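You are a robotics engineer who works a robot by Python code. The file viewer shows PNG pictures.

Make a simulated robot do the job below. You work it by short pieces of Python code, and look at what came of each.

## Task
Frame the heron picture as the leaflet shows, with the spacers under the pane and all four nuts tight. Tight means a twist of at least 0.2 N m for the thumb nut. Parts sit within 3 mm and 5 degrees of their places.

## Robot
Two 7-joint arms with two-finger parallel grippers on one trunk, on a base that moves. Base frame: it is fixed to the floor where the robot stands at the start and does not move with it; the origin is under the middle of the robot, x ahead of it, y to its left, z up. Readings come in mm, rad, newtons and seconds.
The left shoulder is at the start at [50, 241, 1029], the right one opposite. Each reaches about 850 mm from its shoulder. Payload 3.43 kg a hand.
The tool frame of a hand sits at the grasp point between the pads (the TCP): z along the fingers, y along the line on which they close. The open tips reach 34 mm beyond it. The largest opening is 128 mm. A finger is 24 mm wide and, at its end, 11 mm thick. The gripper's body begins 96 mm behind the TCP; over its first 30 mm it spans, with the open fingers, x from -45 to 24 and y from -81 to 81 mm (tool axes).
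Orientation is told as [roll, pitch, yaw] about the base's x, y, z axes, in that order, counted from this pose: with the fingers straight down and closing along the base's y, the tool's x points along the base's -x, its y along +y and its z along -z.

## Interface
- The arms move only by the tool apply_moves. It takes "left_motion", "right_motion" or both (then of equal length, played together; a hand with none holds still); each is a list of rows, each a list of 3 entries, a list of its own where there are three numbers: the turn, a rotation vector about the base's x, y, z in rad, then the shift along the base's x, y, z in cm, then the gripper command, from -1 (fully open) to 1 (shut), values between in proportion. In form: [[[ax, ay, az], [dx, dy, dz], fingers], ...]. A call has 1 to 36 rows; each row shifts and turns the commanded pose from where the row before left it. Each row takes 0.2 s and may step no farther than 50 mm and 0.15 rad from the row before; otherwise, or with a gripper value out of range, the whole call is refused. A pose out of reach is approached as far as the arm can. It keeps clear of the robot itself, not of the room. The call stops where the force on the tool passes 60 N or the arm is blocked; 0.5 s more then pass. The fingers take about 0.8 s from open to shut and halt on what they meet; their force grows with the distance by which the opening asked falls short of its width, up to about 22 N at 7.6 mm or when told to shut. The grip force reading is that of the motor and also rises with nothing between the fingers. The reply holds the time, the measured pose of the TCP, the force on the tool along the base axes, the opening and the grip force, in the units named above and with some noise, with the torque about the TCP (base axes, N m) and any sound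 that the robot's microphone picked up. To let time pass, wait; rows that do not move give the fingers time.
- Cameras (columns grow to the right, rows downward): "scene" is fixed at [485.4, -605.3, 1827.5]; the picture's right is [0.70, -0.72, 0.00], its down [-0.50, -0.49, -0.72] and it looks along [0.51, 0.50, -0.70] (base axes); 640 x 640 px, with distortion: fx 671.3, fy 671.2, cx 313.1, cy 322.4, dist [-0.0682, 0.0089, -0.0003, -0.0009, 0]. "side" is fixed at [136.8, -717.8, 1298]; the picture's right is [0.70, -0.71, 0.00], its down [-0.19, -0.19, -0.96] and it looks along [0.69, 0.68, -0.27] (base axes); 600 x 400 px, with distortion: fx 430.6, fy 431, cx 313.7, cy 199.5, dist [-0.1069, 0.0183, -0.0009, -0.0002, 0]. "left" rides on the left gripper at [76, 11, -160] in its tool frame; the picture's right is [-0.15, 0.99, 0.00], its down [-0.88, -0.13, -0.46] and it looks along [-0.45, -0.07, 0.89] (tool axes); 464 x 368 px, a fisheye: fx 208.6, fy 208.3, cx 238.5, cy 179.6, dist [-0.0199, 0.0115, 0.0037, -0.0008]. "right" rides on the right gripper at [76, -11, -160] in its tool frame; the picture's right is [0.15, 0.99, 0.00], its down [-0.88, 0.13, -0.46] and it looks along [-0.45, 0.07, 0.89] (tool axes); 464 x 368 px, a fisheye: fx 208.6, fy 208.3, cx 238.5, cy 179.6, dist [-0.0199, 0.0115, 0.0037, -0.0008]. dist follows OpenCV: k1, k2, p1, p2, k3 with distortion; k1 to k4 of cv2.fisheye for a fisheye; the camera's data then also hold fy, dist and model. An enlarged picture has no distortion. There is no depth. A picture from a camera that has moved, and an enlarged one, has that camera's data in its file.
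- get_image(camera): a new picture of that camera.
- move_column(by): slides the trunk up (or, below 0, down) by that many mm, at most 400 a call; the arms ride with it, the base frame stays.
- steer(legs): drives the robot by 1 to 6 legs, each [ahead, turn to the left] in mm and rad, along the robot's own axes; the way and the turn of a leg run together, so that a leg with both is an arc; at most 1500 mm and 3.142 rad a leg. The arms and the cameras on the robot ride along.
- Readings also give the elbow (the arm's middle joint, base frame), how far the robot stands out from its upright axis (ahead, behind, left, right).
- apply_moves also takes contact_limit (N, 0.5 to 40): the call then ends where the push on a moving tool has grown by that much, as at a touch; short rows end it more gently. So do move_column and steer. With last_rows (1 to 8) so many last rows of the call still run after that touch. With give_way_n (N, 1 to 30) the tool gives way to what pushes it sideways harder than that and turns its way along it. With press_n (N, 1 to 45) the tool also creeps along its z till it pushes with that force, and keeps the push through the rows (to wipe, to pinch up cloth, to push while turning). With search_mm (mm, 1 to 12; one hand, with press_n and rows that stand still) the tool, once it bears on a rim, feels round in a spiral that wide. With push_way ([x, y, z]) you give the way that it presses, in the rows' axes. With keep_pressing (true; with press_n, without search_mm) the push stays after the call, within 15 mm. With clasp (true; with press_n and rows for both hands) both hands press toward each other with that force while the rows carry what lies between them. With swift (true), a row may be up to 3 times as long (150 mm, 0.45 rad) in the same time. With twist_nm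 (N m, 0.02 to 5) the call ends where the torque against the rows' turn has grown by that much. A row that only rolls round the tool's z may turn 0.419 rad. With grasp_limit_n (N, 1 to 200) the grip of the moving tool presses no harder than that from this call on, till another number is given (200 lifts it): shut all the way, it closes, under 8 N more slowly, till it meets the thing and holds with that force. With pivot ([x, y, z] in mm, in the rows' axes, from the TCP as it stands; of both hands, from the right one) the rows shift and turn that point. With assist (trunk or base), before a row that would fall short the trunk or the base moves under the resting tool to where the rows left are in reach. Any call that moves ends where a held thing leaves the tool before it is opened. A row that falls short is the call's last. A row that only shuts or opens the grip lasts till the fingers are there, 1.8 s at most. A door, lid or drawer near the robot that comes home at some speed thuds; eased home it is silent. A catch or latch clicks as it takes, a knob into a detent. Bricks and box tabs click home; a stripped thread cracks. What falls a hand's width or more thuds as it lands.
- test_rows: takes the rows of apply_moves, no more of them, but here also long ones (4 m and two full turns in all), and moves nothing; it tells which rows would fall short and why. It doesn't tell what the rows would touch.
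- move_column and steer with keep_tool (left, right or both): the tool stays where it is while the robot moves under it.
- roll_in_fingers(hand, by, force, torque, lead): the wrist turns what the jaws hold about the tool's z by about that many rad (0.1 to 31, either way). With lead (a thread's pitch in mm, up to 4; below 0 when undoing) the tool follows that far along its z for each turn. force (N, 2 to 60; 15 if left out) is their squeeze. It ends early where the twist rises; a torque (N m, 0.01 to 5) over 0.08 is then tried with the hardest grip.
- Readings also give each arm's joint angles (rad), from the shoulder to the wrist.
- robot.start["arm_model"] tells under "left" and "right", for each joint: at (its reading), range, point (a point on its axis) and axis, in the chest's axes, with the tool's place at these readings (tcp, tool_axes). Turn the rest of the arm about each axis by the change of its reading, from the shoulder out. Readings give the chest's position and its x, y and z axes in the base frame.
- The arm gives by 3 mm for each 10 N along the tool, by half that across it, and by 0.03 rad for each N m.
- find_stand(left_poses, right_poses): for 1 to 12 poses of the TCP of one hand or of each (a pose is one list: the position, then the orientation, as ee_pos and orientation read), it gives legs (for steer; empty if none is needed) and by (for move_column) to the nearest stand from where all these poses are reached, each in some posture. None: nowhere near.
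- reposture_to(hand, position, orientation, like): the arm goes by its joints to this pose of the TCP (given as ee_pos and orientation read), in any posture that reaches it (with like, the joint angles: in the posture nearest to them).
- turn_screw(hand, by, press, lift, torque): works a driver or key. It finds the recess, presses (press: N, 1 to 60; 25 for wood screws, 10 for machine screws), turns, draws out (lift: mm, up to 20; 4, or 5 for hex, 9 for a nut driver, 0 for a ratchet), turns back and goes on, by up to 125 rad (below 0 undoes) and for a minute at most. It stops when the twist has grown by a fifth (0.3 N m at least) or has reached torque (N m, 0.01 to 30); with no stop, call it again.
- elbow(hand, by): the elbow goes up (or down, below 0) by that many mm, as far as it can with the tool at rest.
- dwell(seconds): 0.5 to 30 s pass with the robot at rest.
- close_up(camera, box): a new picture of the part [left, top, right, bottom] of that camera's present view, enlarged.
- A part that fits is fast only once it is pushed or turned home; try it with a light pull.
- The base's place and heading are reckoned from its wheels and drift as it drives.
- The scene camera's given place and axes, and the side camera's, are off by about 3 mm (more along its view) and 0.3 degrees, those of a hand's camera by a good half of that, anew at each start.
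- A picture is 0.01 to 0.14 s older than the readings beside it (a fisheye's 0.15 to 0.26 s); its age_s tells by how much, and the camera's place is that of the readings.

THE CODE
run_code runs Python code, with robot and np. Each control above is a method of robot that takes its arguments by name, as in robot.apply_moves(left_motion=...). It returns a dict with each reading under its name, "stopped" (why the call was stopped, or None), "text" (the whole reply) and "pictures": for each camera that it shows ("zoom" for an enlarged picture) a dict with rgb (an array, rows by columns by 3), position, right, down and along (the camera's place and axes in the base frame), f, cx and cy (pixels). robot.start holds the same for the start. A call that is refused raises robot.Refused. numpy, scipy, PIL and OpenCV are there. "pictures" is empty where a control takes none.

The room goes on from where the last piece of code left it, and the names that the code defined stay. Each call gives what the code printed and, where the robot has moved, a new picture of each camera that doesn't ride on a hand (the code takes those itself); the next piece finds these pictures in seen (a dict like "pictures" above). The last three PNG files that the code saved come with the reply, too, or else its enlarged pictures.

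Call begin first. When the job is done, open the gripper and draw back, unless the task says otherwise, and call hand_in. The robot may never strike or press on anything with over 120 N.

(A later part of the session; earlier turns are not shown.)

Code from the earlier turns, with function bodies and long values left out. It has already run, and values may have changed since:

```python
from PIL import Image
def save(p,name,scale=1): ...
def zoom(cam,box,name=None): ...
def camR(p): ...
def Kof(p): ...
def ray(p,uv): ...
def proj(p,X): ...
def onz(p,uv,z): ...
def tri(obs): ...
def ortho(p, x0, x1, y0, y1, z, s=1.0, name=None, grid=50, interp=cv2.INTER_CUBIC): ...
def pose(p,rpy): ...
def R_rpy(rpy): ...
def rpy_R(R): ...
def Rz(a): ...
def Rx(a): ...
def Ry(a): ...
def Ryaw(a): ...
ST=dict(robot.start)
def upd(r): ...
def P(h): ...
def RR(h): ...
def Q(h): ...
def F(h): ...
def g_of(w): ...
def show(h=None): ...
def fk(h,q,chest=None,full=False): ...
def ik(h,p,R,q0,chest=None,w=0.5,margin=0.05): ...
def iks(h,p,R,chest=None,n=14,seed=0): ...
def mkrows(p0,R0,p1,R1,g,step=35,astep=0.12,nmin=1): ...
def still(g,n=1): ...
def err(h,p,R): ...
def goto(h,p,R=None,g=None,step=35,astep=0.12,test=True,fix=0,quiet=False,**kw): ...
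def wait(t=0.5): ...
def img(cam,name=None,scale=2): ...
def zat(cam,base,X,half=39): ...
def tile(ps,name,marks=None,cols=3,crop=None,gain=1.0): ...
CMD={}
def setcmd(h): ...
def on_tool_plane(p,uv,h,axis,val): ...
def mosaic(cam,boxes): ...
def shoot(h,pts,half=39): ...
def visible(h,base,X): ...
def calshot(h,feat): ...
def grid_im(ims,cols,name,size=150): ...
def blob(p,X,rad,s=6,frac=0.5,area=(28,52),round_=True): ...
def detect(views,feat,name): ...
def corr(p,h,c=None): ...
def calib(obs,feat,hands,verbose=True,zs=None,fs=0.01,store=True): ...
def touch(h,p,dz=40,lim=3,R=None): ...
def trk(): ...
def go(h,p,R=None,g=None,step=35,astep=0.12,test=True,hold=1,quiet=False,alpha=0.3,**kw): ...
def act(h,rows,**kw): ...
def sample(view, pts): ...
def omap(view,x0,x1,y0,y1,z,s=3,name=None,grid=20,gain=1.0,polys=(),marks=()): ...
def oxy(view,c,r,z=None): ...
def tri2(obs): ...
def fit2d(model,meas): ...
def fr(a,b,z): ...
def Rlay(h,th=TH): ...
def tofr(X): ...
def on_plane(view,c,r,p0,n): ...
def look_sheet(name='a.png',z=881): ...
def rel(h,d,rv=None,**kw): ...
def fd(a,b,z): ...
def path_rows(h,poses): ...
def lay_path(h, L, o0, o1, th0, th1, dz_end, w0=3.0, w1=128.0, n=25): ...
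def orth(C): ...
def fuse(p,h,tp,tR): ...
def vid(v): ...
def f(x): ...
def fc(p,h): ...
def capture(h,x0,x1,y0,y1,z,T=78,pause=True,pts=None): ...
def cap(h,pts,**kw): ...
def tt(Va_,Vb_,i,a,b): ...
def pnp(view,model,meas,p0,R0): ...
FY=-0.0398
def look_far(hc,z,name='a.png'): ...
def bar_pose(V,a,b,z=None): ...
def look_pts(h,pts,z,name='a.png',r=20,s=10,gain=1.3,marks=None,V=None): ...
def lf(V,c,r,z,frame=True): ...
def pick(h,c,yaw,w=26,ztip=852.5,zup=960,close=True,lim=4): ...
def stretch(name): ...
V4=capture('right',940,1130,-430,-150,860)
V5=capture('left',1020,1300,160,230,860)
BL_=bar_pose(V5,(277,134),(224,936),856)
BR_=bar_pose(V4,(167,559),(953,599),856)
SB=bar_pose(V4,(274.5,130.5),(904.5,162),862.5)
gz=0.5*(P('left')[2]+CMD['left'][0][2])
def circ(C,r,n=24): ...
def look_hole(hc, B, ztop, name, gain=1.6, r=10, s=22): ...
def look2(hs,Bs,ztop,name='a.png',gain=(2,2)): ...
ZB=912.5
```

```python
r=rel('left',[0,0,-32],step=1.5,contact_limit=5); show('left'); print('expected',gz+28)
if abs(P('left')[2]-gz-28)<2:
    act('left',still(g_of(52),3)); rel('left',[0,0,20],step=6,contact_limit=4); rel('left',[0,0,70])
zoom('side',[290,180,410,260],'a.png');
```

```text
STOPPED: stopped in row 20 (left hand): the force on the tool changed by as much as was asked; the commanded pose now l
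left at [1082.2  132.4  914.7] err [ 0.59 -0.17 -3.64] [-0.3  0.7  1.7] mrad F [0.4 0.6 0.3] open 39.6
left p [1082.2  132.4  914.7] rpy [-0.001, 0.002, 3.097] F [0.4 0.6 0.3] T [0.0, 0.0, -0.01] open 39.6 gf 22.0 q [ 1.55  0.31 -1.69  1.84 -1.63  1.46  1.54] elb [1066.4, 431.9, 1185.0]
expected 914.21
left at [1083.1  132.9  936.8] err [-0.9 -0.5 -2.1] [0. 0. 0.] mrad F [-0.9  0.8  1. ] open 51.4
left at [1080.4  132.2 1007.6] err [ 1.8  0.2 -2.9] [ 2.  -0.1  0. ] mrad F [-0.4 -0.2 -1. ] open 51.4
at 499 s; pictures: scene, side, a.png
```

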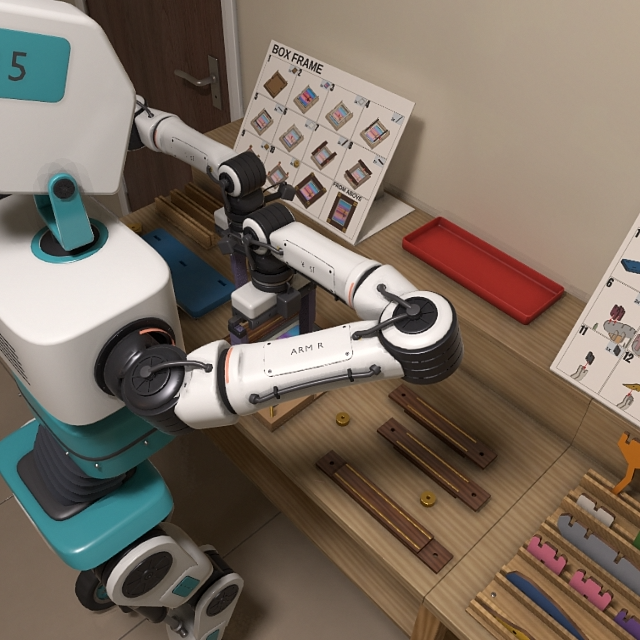

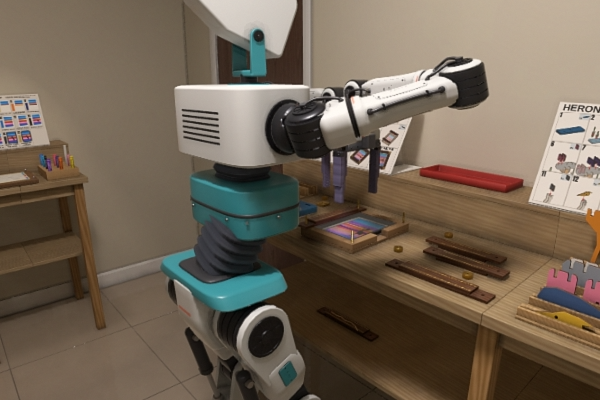

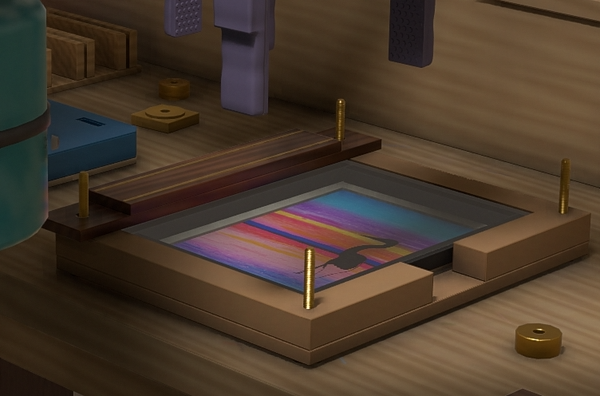

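```python
go('right',[1000,-250,1010],Ryaw(-np.pi/2),quiet=True)
pick('right',BR_[0],BR_[1]-np.pi,w=54,ztip=852)
gz=0.5*(P('right')[2]+CMD['right'][0][2])
rel('right',[0,0,30],step=8); rel('right',[40,0,60],step=15)
go('right',[1070,-200,gz+90],Ryaw(-np.pi+FY),quiet=True)
go('right',fr(0,-90,gz+85),Ryaw(-np.pi+FY))
go('right',fr(0,-90,gz+66),step=5,contact_limit=3,alpha=0.5)
go('left',[1050,200,1030],Ryaw(np.pi*0.7),g=-1,quiet=True);go('left',[985,125,1030],Ryaw(np.pi/2))
Vs=look2(['right','left'],[fr(115,-90,ZB),fr(-115,-90,ZB)],922)
```

```text
right at [ 969.8 -290.7  883.9] err [-0.65 -0.02  2.1 ] [ 1.7 -5.1  7.4] mrad F [-1.5  0.3  0.3] open 53.9
grip 39.5 21.7 [ 0.1 -0.7  0.2] [ 969.8 -290.7  883.9]
right at [ 970.  -289.9  915. ] err [-0.65 -0.81  0.37] [-2.6  0.6  3.1] mrad F [ 0.4 -0.3 -0.8] open 39.5
right at [1009.8 -290.6  975.3] err [-0.45 -0.11  0.07] [-2.5  2.6  3.2] mrad F [-0.1  0.3 -0.5] open 39.5
right at [1076.1  -46.   969.8] err [-0.58 -1.1  -0.16] [ 6.1  1.8 -0.2] mrad F [-0.2  0.  -0.7] open 39.5
right at [1077.4  -46.1  950.2] err [-1.88 -1.    0.43] [ 4.3  1.2 -0.1] mrad F [ 0.1  0.4 -0.7] open 39.5
left at [ 984.4  125.5 1032.4] err [ 0.6 -0.5 -2.4] [-3.   2.  -2.2] mrad F [0.1 0.5 0.2] open 127.6
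right cam [1153.38  -36.88 1108.92] bolt-top shift px (col,row) if aligned [-15.7  39.4]
left cam [ 971.56   47.78 1190.19] bolt-top shift px (col,row) if aligned [-68.   -8.2]
at 523 s; pictures: scene, side, a.png
```

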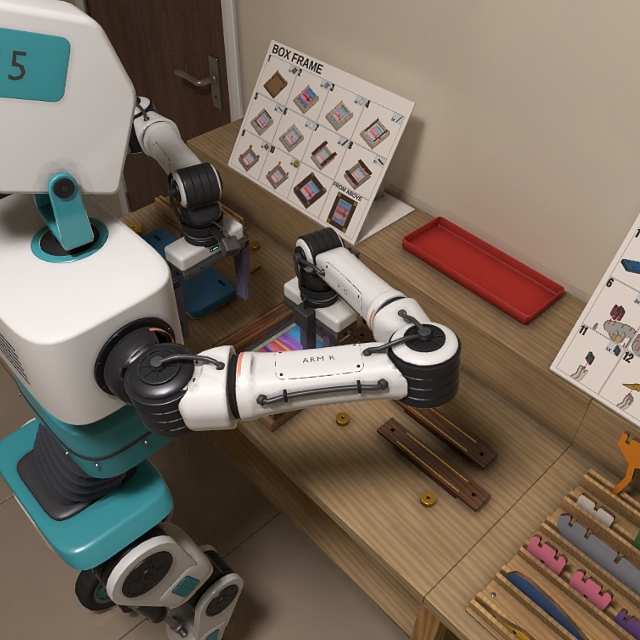

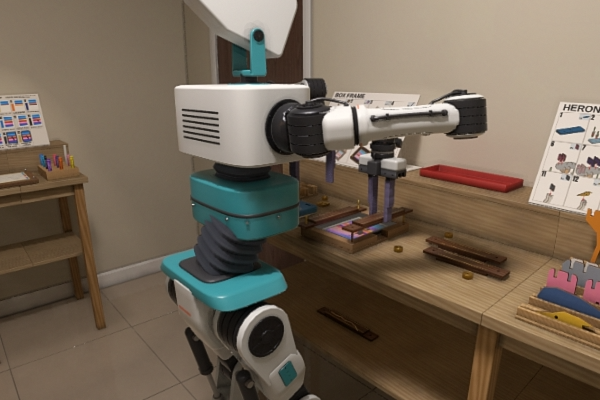

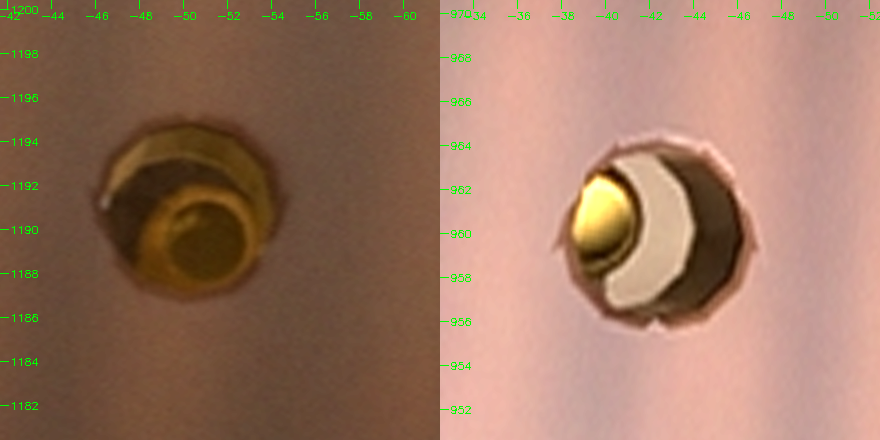

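```python
rel('right',[0.3,-0.85,-0.5],rv=[0,0,-0.0065])
Vs=look2(['right','left'],[fr(115,-90,ZB),fr(-115,-90,ZB)],921.5,gain=(2,1.2))
```

```text
right at [1075.7  -47.4  949.9] err [ 1.06 -0.05  0.02] [ 0.  -1.3 -1.6] mrad F [ 0.7 -0.1 -1. ] open 39.5
right cam [1152.48  -38.42 1109.08] bolt-top shift px (col,row) if aligned [-13.4  38.2]
left cam [ 971.56   47.78 1190.19] bolt-top shift px (col,row) if aligned [-64.4  -7.8]
at 525 s; pictures: scene, side, a.png
```

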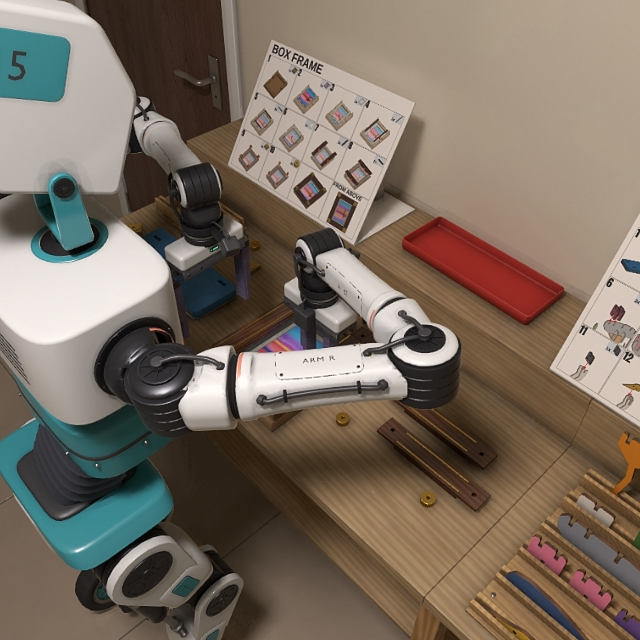

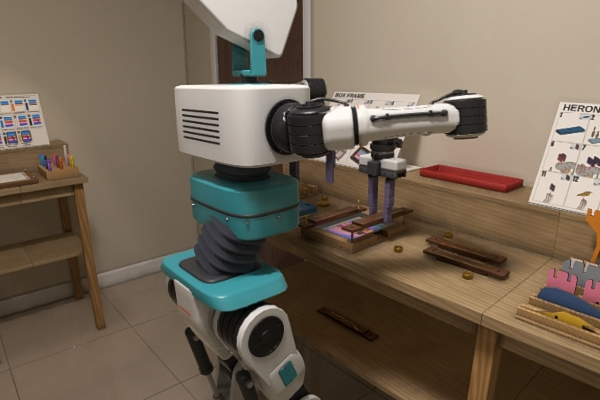

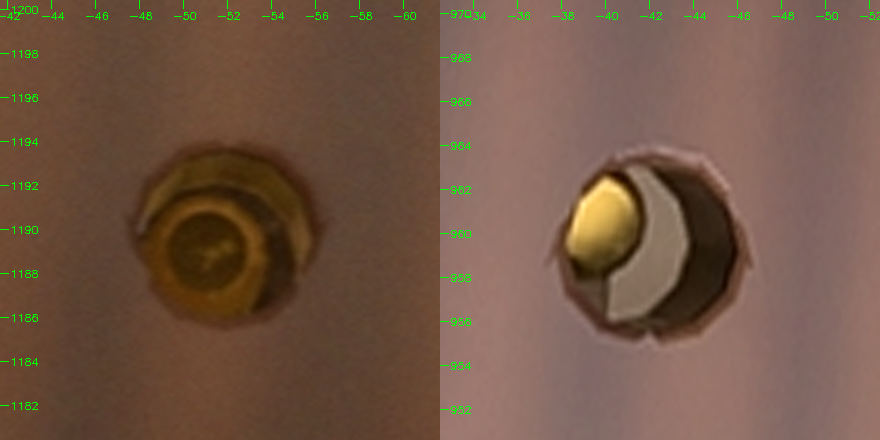

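```python
r=rel('right',[0.7,0,-1],step=1,contact_limit=3)
r=rel('right',[0,0,-8],step=1,contact_limit=3); show('right')
Vs=look2(['right','left'],[fr(115,-90,ZB),fr(-115,-90,ZB)],P('right')[2]-gz+856,gain=(2,1.2))
if not r['stopped']:
    r=rel('right',[0,0,-32],step=1.5,contact_limit=5); show('right'); print('expected',gz+28)
    if abs(P('right')[2]-gz-28)<2:
        act('right',still(g_of(52),3)); rel('right',[0,0,20],step=6,contact_limit=4); rel('right',[0,0,70])
zoom('side',[290,180,410,260],'b.png');
```

```text
right at [1077.9  -46.1  947.9] err [-0.44 -1.35  1.02] [-0.1 -3.3  0.4] mrad F [ 0.8 -0.7 -2. ] open 39.5
right at [1076.8  -48.6  939.8] err [0.66 1.15 1.12] [ 4.1 -0.5 -1.6] mrad F [ 0.1 -0.6 -0.8] open 39.5
right p [1076.8  -48.6  939.8] rpy [0.008, 0.001, 3.097] F [ 0.1 -0.6 -0.8] T [-0.01, 0.0, 0.01] open 39.5 gf 22.3 q [ 1.69  0.76 -1.78  2.08 -1.56  1.43  1.31] elb [971.5, -324.2, 1217.7]
right cam [1152.91  -39.77 1099.3 ] bolt-top shift px (col,row) if aligned [ 1.9 -5.9]
left cam [ 971.56   47.78 1190.19] bolt-top shift px (col,row) if aligned [9.6 1.2]
STOPPED: stopped in row 21 (right hand): the force on the tool changed by as much as was asked; the commanded pose now 
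right at [1077.   -47.   913.4] err [ 0.46 -0.45 -4.48] [ 0.1  0.7 -1.6] mrad F [-0.3  0.   0.5] open 39.5
right p [1077.   -47.   913.4] rpy [0.004, 0.002, 3.097] F [-0.3  0.   0.5] T [0.02, -0.11, 0.01] open 39.5 gf 22.4 q [ 1.63  0.76 -1.81  2.07 -1.63  1.39  1.32] elb [969.8, -321.7, 1208.2]
expected 912.635
right at [1076.2  -47.7  933.7] err [ 0.8  0.7 -0.3] [2.  0.9 0. ] mrad F [ 0.1 -0.1 -0.2] open 51.7
right at [1075.6  -48.7 1002. ] err [1.4 1.7 1.4] [2.  0.9 2. ] mrad F [ 0.1  0.6 -0.5] open 51.7
at 537 s; pictures: scene, side, a.png, b.png
```

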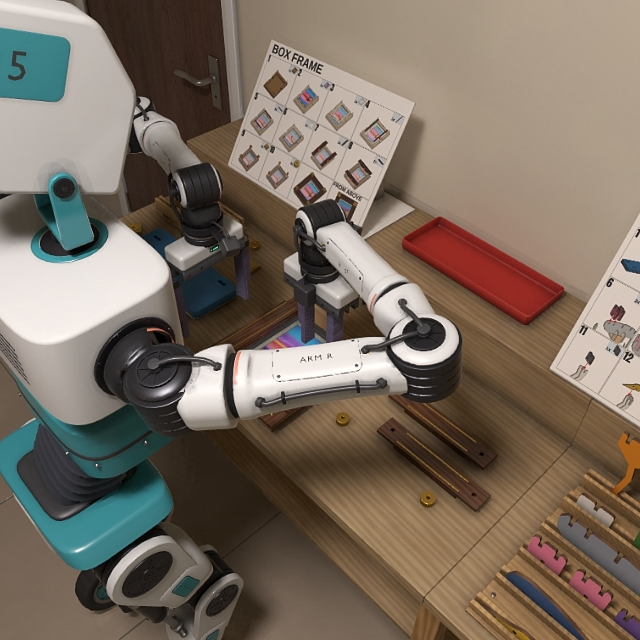

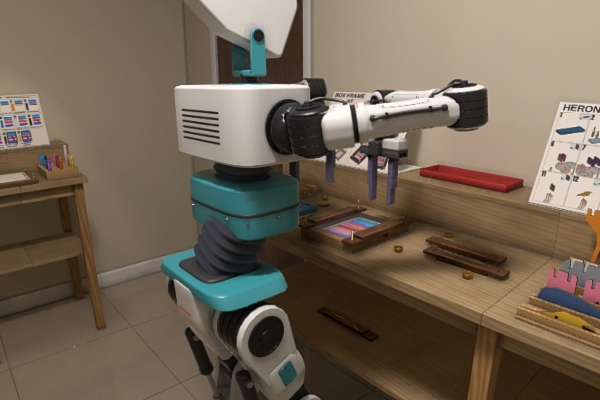

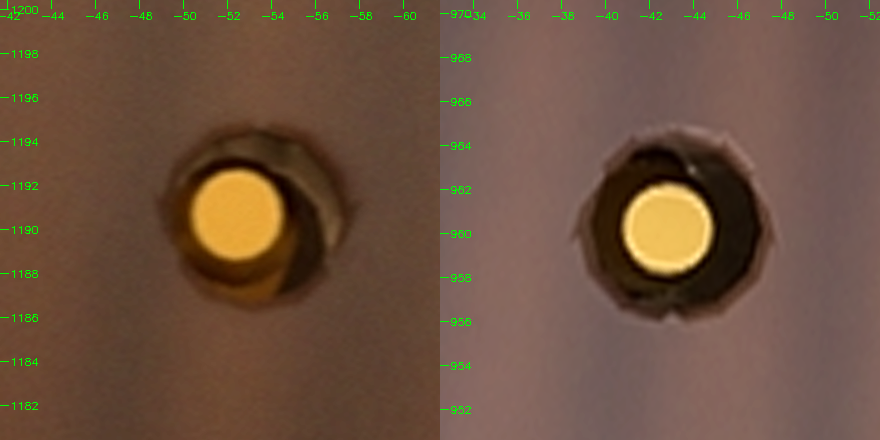

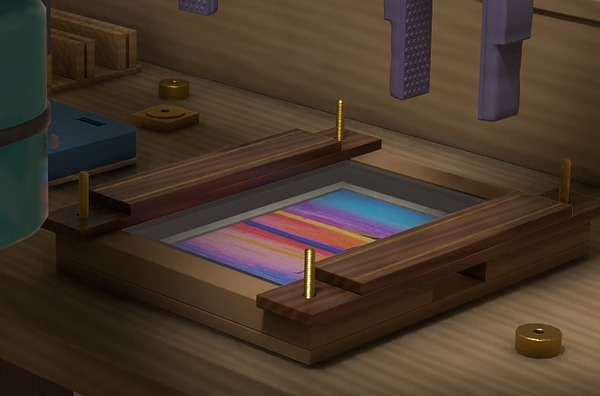

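```python
go('left',[1050,300,1040],Ryaw(np.pi/2),quiet=True)
SA=(np.array([1167.75,-261.8,862.5]),1.5210)
go('right',[1140,-230,1000],Ryaw(-4.0),quiet=True)
pick('right',SA[0],SA[1],w=54,ztip=852); print(Q('right'))
gz=0.5*(P('right')[2]+CMD['right'][0][2])
rel('right',[0,0,30],step=8); rel('right',[0,0,60],step=15)
go('right',fr(115,0,gz+85),Ryaw(np.pi/2+FY))
go('right',fr(115,0,gz+60),step=5,contact_limit=3,alpha=0.5); print(Q('right'))
go('left',[1200,290,1030],Ryaw(np.pi/2))
Vs=look2(['right','left'],[fr(115,-90,ZB),fr(115,90,ZB)],922,gain=(2,1.6))
```

```text
right at [1169.7 -261.4  886.3] err [-1.95 -0.4  -0.3 ] [ 0.9 -2.  -3. ] mrad F [-0.1 -0.4  0.2] open 53.8
grip 39.4 21.7 [ 0.  -0.6 -0.1] [1169.3 -261.2  886.2]
[ 1.59  1.04 -1.83  1.57 -1.56  1.32  2.11]
right at [1168.2 -262.2  917. ] err [ 0.13  0.52 -0.91] [ 0.7 -0.4  2.9] mrad F [ 0.7  0.  -0.8] open 39.4
right at [1168.1 -260.1  979. ] err [ 0.24 -1.58 -2.91] [-1.3 -0.3  0.9] mrad F [-0.7  0.  -0.1] open 39.4
right at [1193.1   39.9  970.8] err [ 0.91 -1.64  0.35] [-2.8  5.1  3. ] mrad F [-0.7 -0.9 -0.3] open 39.4
right at [1193.8   39.3  946.3] err [ 0.21 -1.04 -0.15] [0.  3.5 0.1] mrad F [ 0.3 -0.1 -0.9] open 39.4
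[ 1.66  0.35 -1.75  1.48 -1.48  1.43  2.69]
left at [1199.3  291.3 1032.6] err [ 0.7 -1.3 -2.6] [-4.  -2.  -1.2] mrad F [-0.3 -0.4  0.3] open 127.6
right cam [1201.31  -37.21 1105.64] bolt-top shift px (col,row) if aligned [-15.7 -11.8]
left cam [1186.43  212.86 1191.01] bolt-top shift px (col,row) if aligned [-63.5   8.4]
at 558 s; pictures: scene, side, a.png
```

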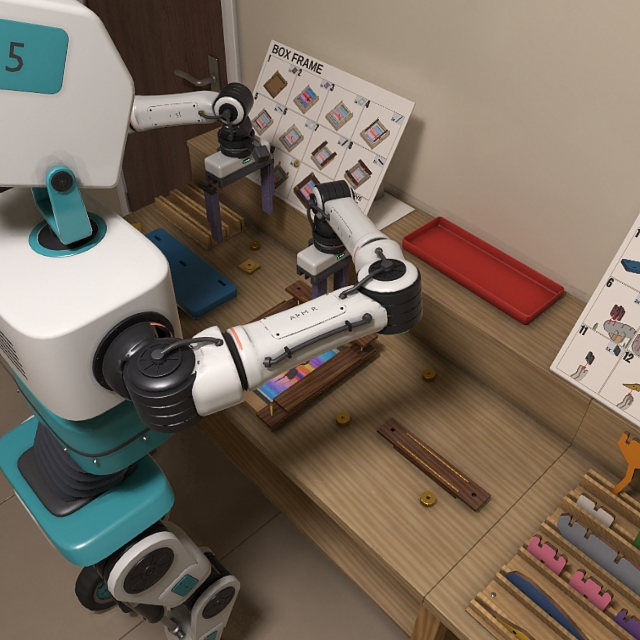

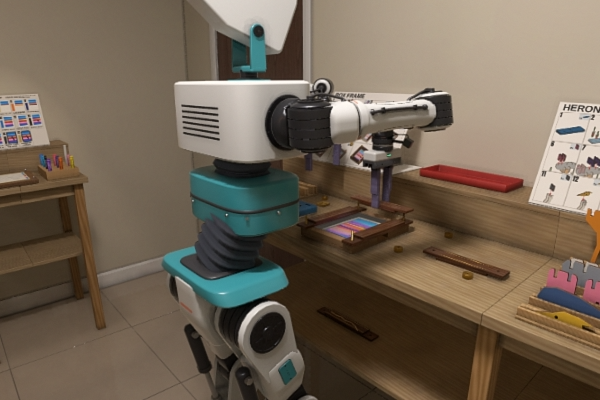

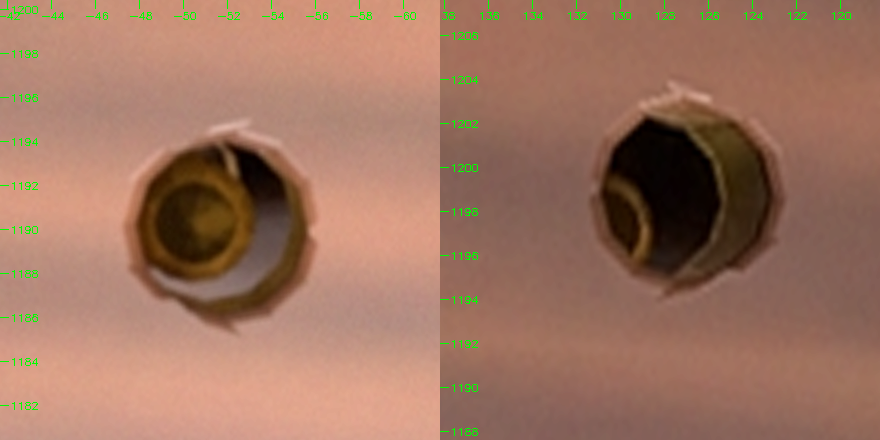

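```python
rel('right',[-0.8,0.85,-0.5],rv=[0,0,0.0055])
Vs=look2(['right','left'],[fr(115,-90,ZB),fr(115,90,ZB)],921.5,gain=(1.6,1.6))
```

```text
right at [1193.    39.8  946.9] err [ 0.1  -0.17 -1.18] [-3.   2.9 -3.4] mrad F [-0.3 -0.3 -0.7] open 39.4
right cam [1200.82  -37.7  1105.96] bolt-top shift px (col,row) if aligned [-14.3 -10.6]
left cam [1186.43  212.81 1191.01] bolt-top shift px (col,row) if aligned [-60.2   7.9]
at 560 s; pictures: scene, side, a.png
```

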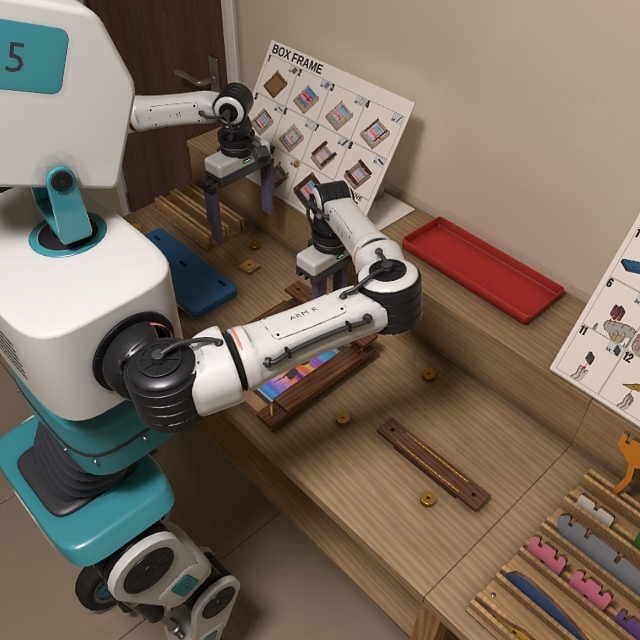

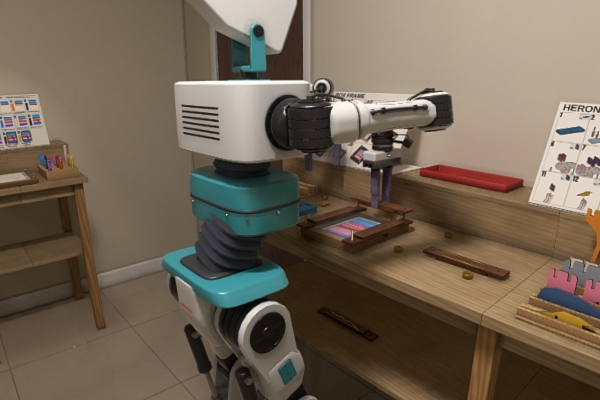

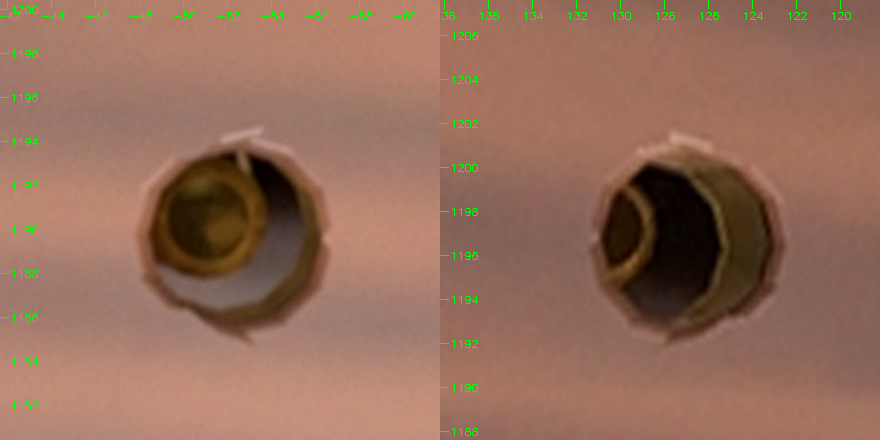

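```python
r=rel('right',[0.5,0.8,-1],step=1,contact_limit=3)
r=rel('right',[0,0,-8],step=1,contact_limit=3); show('right')
Vs=look2(['right','left'],[fr(115,-90,ZB),fr(115,90,ZB)],P('right')[2]-gz+862,gain=(1.6,1.6))
if not r['stopped']:
    r=rel('right',[0,0,-27],step=1.5,contact_limit=5); show('right'); print('expected',gz+28)
    if abs(P('right')[2]-gz-28)<2:
        act('right',still(g_of(52),3)); rel('right',[0,0,20],step=6,contact_limit=4); rel('right',[0,0,70])
zoom('side',[310,180,430,260],'b.png');
```

```text
right at [1195.3   39.8  947. ] err [-1.7   0.63 -2.28] [-3.   2.9 -3.4] mrad F [ 0.3  0.9 -0.3] open 39.4
right at [1194.4   39.6  937.7] err [-0.8   0.83 -0.98] [-3.   2.9 -3.4] mrad F [ 0.4  0.  -1.7] open 39.4
right p [1194.4   39.6  937.7] rpy [-0.006, -0.004, 1.539] F [ 0.4  0.  -1.7] T [0.02, 0.01, 0.0] open 39.4 gf 21.3 q [ 1.63  0.35 -1.76  1.48 -1.5   1.4   2.68] elb [1034.2, -213.6, 1222.3]
right cam [1202.17  -36.95 1096.56] bolt-top shift px (col,row) if aligned [-1.9 -1.5]
left cam [1186.43  212.81 1191.01] bolt-top shift px (col,row) if aligned [-7.1  0.9]
STOPPED: stopped in row 15 (right hand): the force on the tool changed by as much as was asked; the commanded pose now 
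right at [1194.3   39.5  919.1] err [-0.7   0.93 -9.38] [-8.   2.   0.6] mrad F [-0.2  0.1 -0.2] open 39.4
right p [1194.3   39.5  919.1] rpy [-0.005, -0.009, 1.535] F [-0.2  0.1 -0.2] T [0.0, 0.05, 0.0] open 39.4 gf 22.0 q [ 1.6   0.35 -1.77  1.47 -1.52  1.37  2.68] elb [1034.2, -212.6, 1211.3]
expected 914.145
at 568 s; pictures: scene, side, a.png, b.png
```

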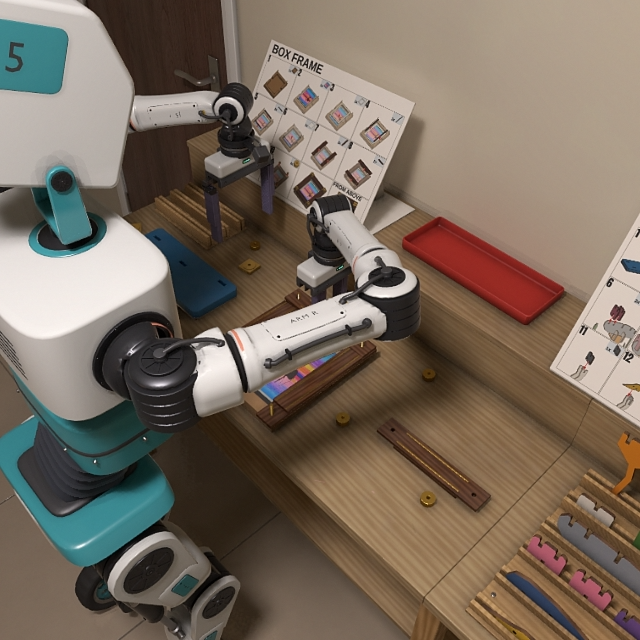

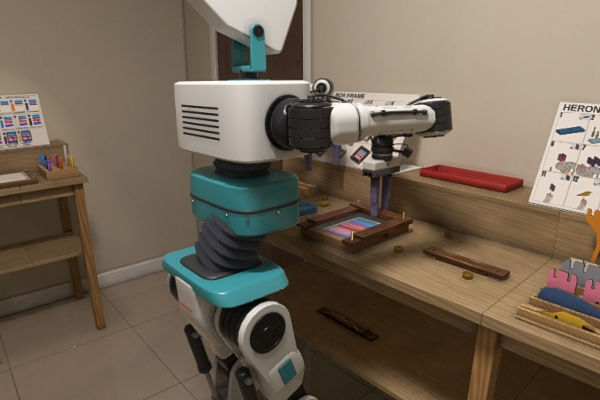

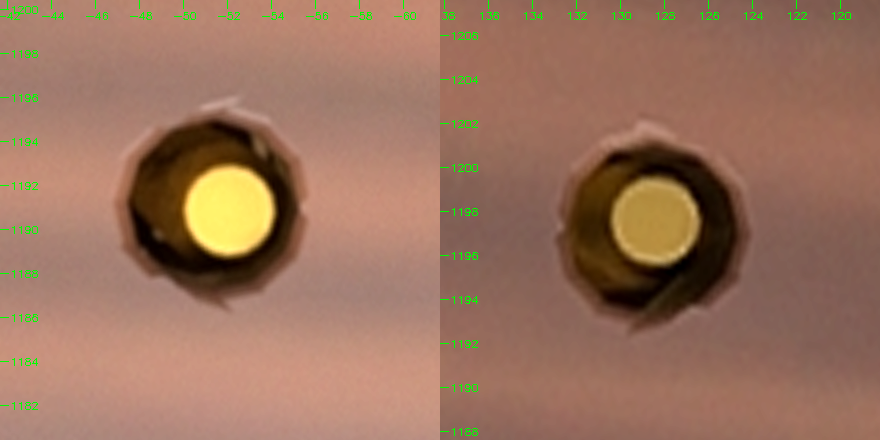

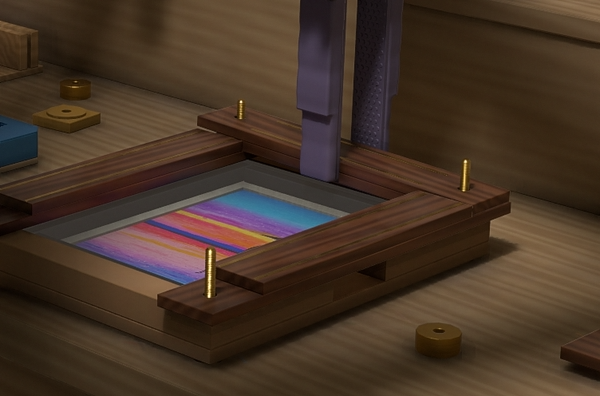

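```python
Va_=look_pts('left',[fr(110,88,893)],893,'a.png',gain=1.5,r=35,s=9,marks=[])
Vb_=look_pts('right',[fr(110,-88,893)],893,'b.png',gain=1.5,r=35,s=9,marks=[])
zoom('side',[345,196,415,243],'c.png');
```

```text
at 569 s; pictures: scene, side, a.png, b.png, c.png
```

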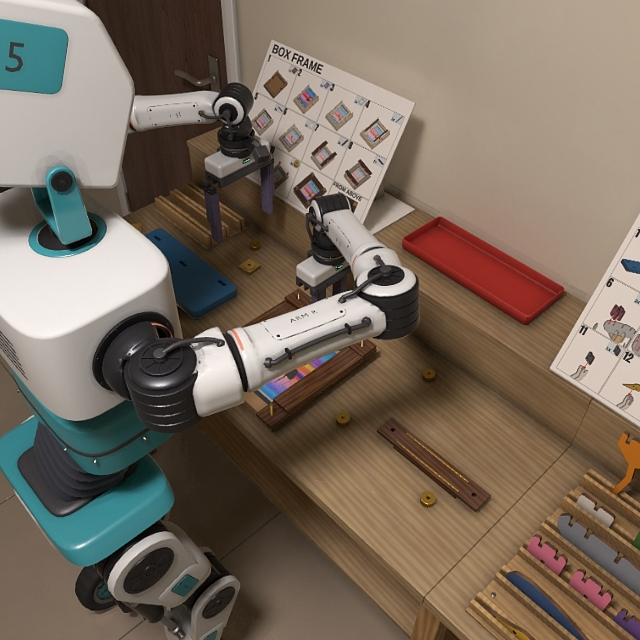

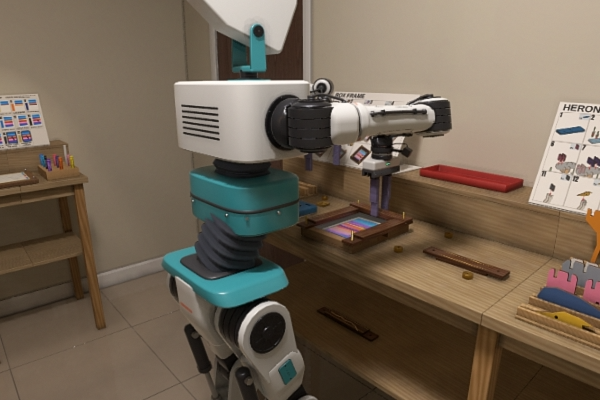

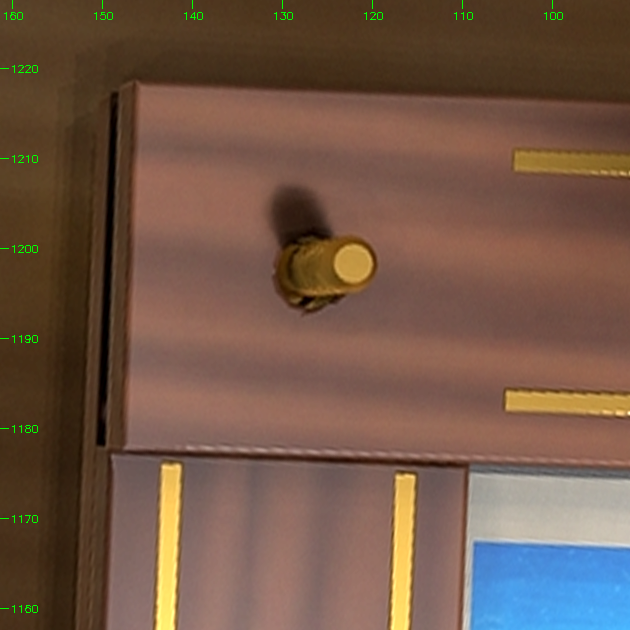

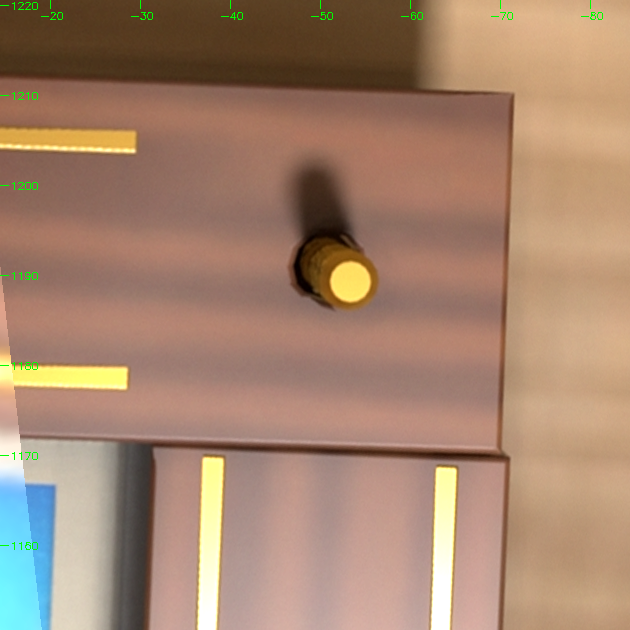

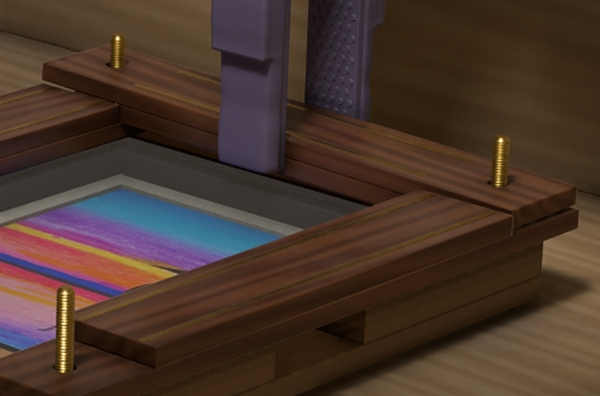

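```python
rel('right',[0,0,1.0]); rel('right',[0.5,-0.2,0],rv=[0,0,-0.004])
r=rel('right',[0,0,-9],step=1,contact_limit=5); show('right'); print('expected',gz+28)
zoom('side',[345,196,415,243],'c.png');
Va_=look_pts('left',[fr(110,88,890)],890,'a.png',gain=1.5,r=35,s=9,marks=[])
```

```text
right at [1195.    40.3  919.9] err [-0.7 -0.8  0.2] [ 9.   0.7 -1. ] mrad F [-1.1 -0.3  0.1] open 39.4
right at [1195.    39.4  918.9] err [-0.2 -0.1  1.2] [ 7.  -1.3 -5. ] mrad F [-0.4  0.4  0.4] open 39.4
STOPPED: stopped in row 3 (right hand): the force on the tool changed by as much as was asked; the commanded pose now l
right at [1193.4   38.4  919.1] err [ 1.4  0.9 -8. ] [ 5.  -1.2 -5. ] mrad F [-0.4  0.1 -0.2] open 39.4
right p [1193.4   38.4  919.1] rpy [-0.004, -0.004, 1.536] F [-0.4  0.1 -0.2] T [0.0, -0.01, 0.0] open 39.4 gf 22.0 q [ 1.6   0.34 -1.77  1.46 -1.52  1.37  2.68] elb [1033.9, -211.3, 1209.6]
expected 914.145
at 572 s; pictures: scene, side, c.png, a.png
```

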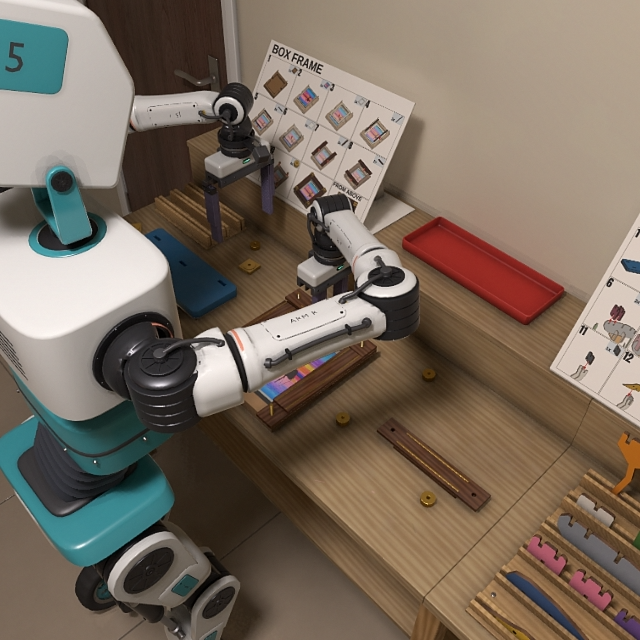

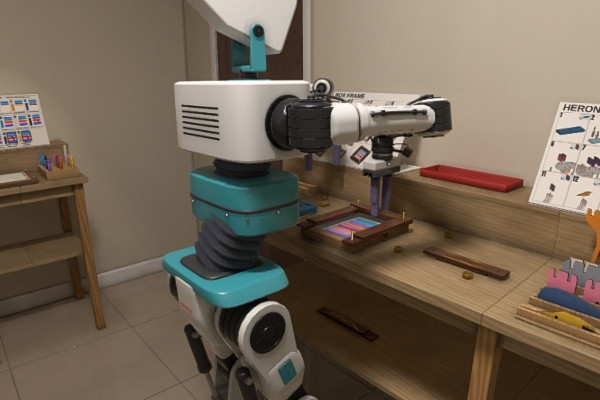

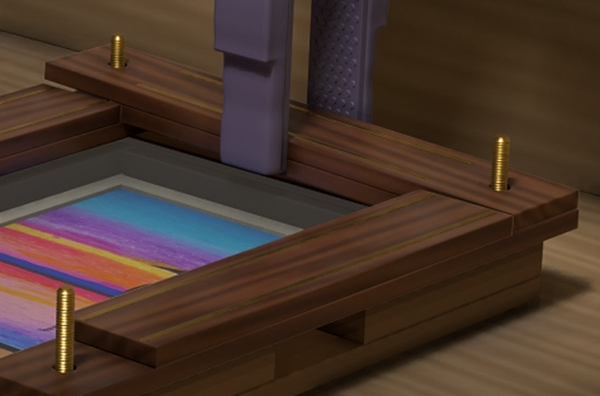

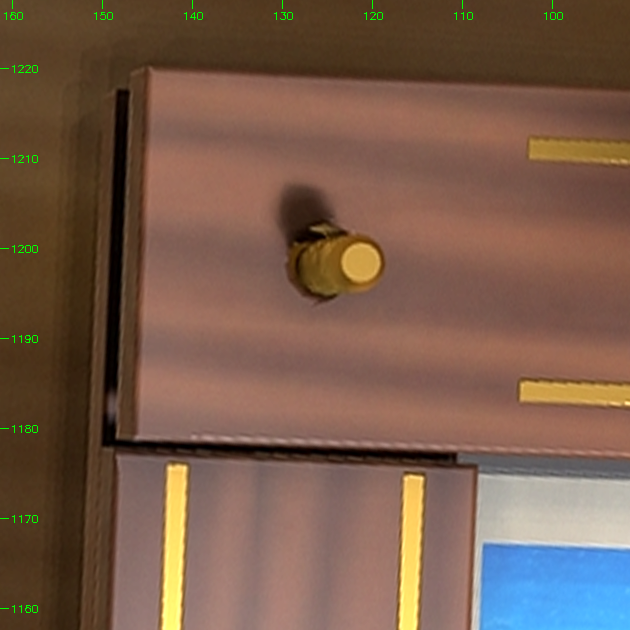

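```python
r=rel('right',[0,0,-3],rv=[-0.03,0,0],step=0.6,contact_limit=6); show('right')
act('right',still(g_of(52),3)); rel('right',[0,0,20],step=6,contact_limit=4); rel('right',[0,0,70])
zoom('side',[345,196,415,243],'c.png');
Va_=look_pts('left',[fr(110,88,890)],890,'a.png',gain=1.5,r=35,s=9,marks=[])
```

```text
STOPPED: stopped in row 6 (right hand): the force on the tool changed by as much as was asked; the commanded pose now l
right at [1195.8   39.4  919.7] err [-2.4 -1.  -3.6] [-10.   -0.7   4. ] mrad F [ 1.   0.  -0.3] open 39.4
right p [1195.8   39.4  919.7] rpy [-0.004, 0.016, 1.532] F [ 1.   0.  -0.3] T [-0.05, 0.01, 0.01] open 39.4 gf 21.8 q [ 1.6   0.33 -1.78  1.45 -1.53  1.39  2.69] elb [1036.4, -202.0, 1212.5]
right at [1195.7   41.2  937.6] err [ 0.1 -1.8  2.1] [0. 0. 0.] mrad F [ 0.2 -0.4  0.5] open 51.5
right at [1195.1   42.1 1009.1] err [ 0.7 -2.7  0.6] [0.1 2.  2. ] mrad F [ 0.3 -0.2  0.2] open 51.5
at 578 s; pictures: scene, side, c.png, a.png
```

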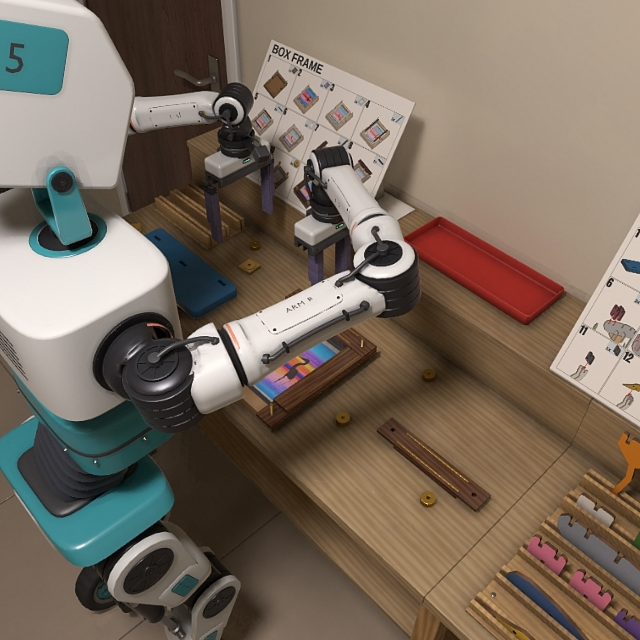

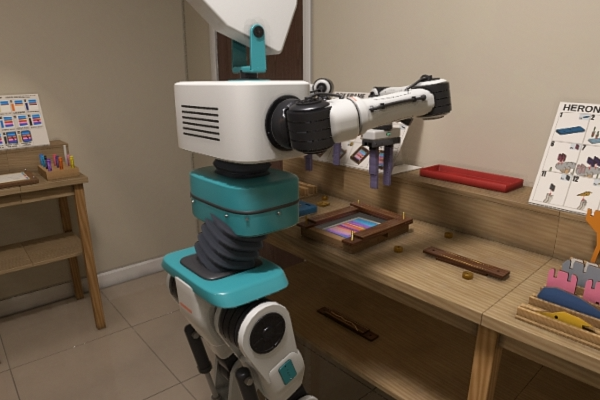

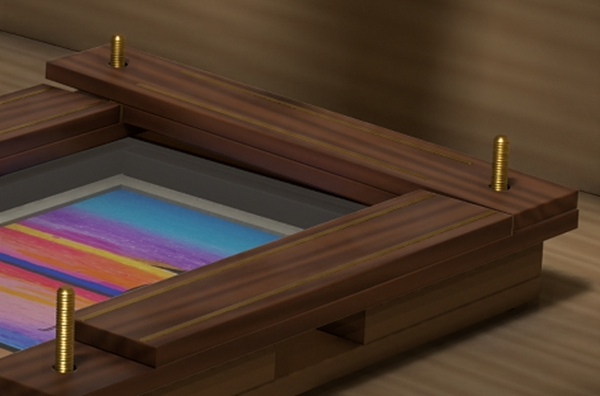

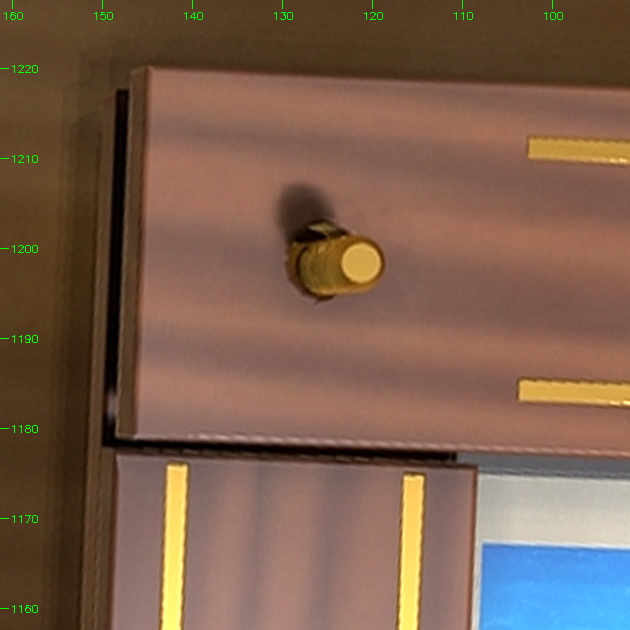

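```python
go('left',[1150,380,1040],Ryaw(np.pi/2),quiet=True)
go('right',fr(72,0,1000),Ryaw(np.pi+FY),g=g_of(100),quiet=True)
go('right',fr(72,0,935),step=15,contact_limit=3,alpha=0.5)
go('right',fr(72,0,914.5),step=4,contact_limit=3); print(Q('right'))
V=capture('right',1130,1225,-70,150,890); omap(V,1120,1230,-85,165,890,5,'a.png',gain=1.6)
print([tofr(oxy(V,c,r)) for c,r in [(0,0)]])
```

```text
right at [1151.5   40.3  935.2] err [-0.46 -0.33 -0.2 ] [ 2.9 -2.   1.8] mrad F [-0.4 -0.8 -0.2] open 99.4
right at [1150.5   39.4  916.3] err [ 0.54  0.57 -1.8 ] [ 0.5  1.  -0.1] mrad F [ 0.6 -0.1  0.4] open 99.4
[ 1.55  0.41 -1.72  1.66 -1.61  1.41  1.26]
[array([145.92, 128.08, 890.  ])]
at 588 s; pictures: scene, side, a.png
```

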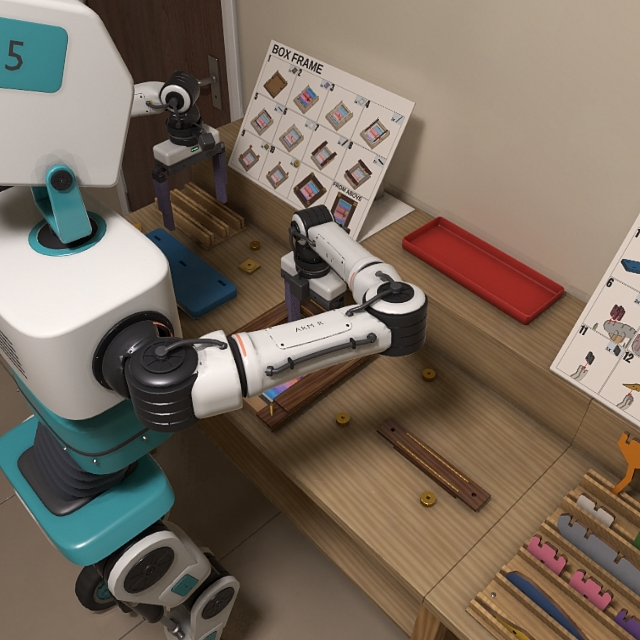

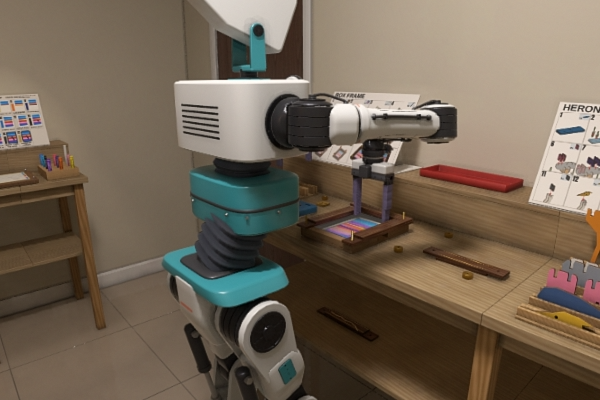

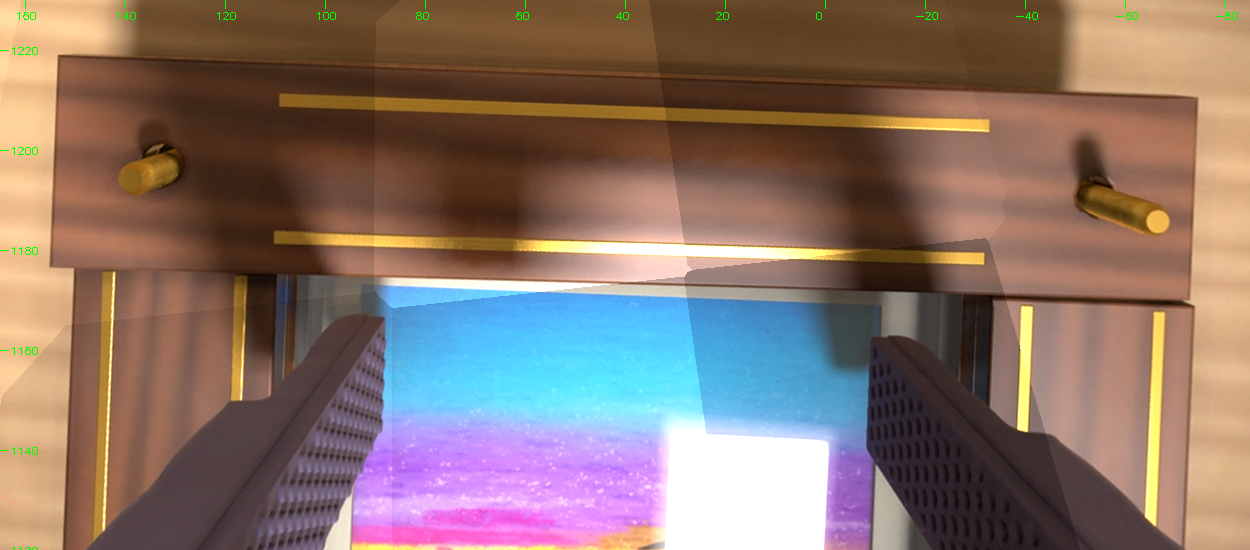

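```python
for w in (114,118,121.5):
    act('right',still(g_of(w),3)); print(w,ST['right_opening'],ST['right_gripper_force'],F('right'))
    zoom('side',[345,196,415,243],'c.png')
V=capture('right',1130,1225,-70,150,892); omap(V,1120,1230,-85,165,892,5,'a.png',gain=1.6);
```

```text
114 113.8 0.0 [-0.1  0.2  0.5]
118 117.8 0.0 [-0.6  0.1  0.7]
121.5 119.3 0.1 [ 0.1  0.3 -0.6]
at 592 s; pictures: scene, side, c.png, a.png
```

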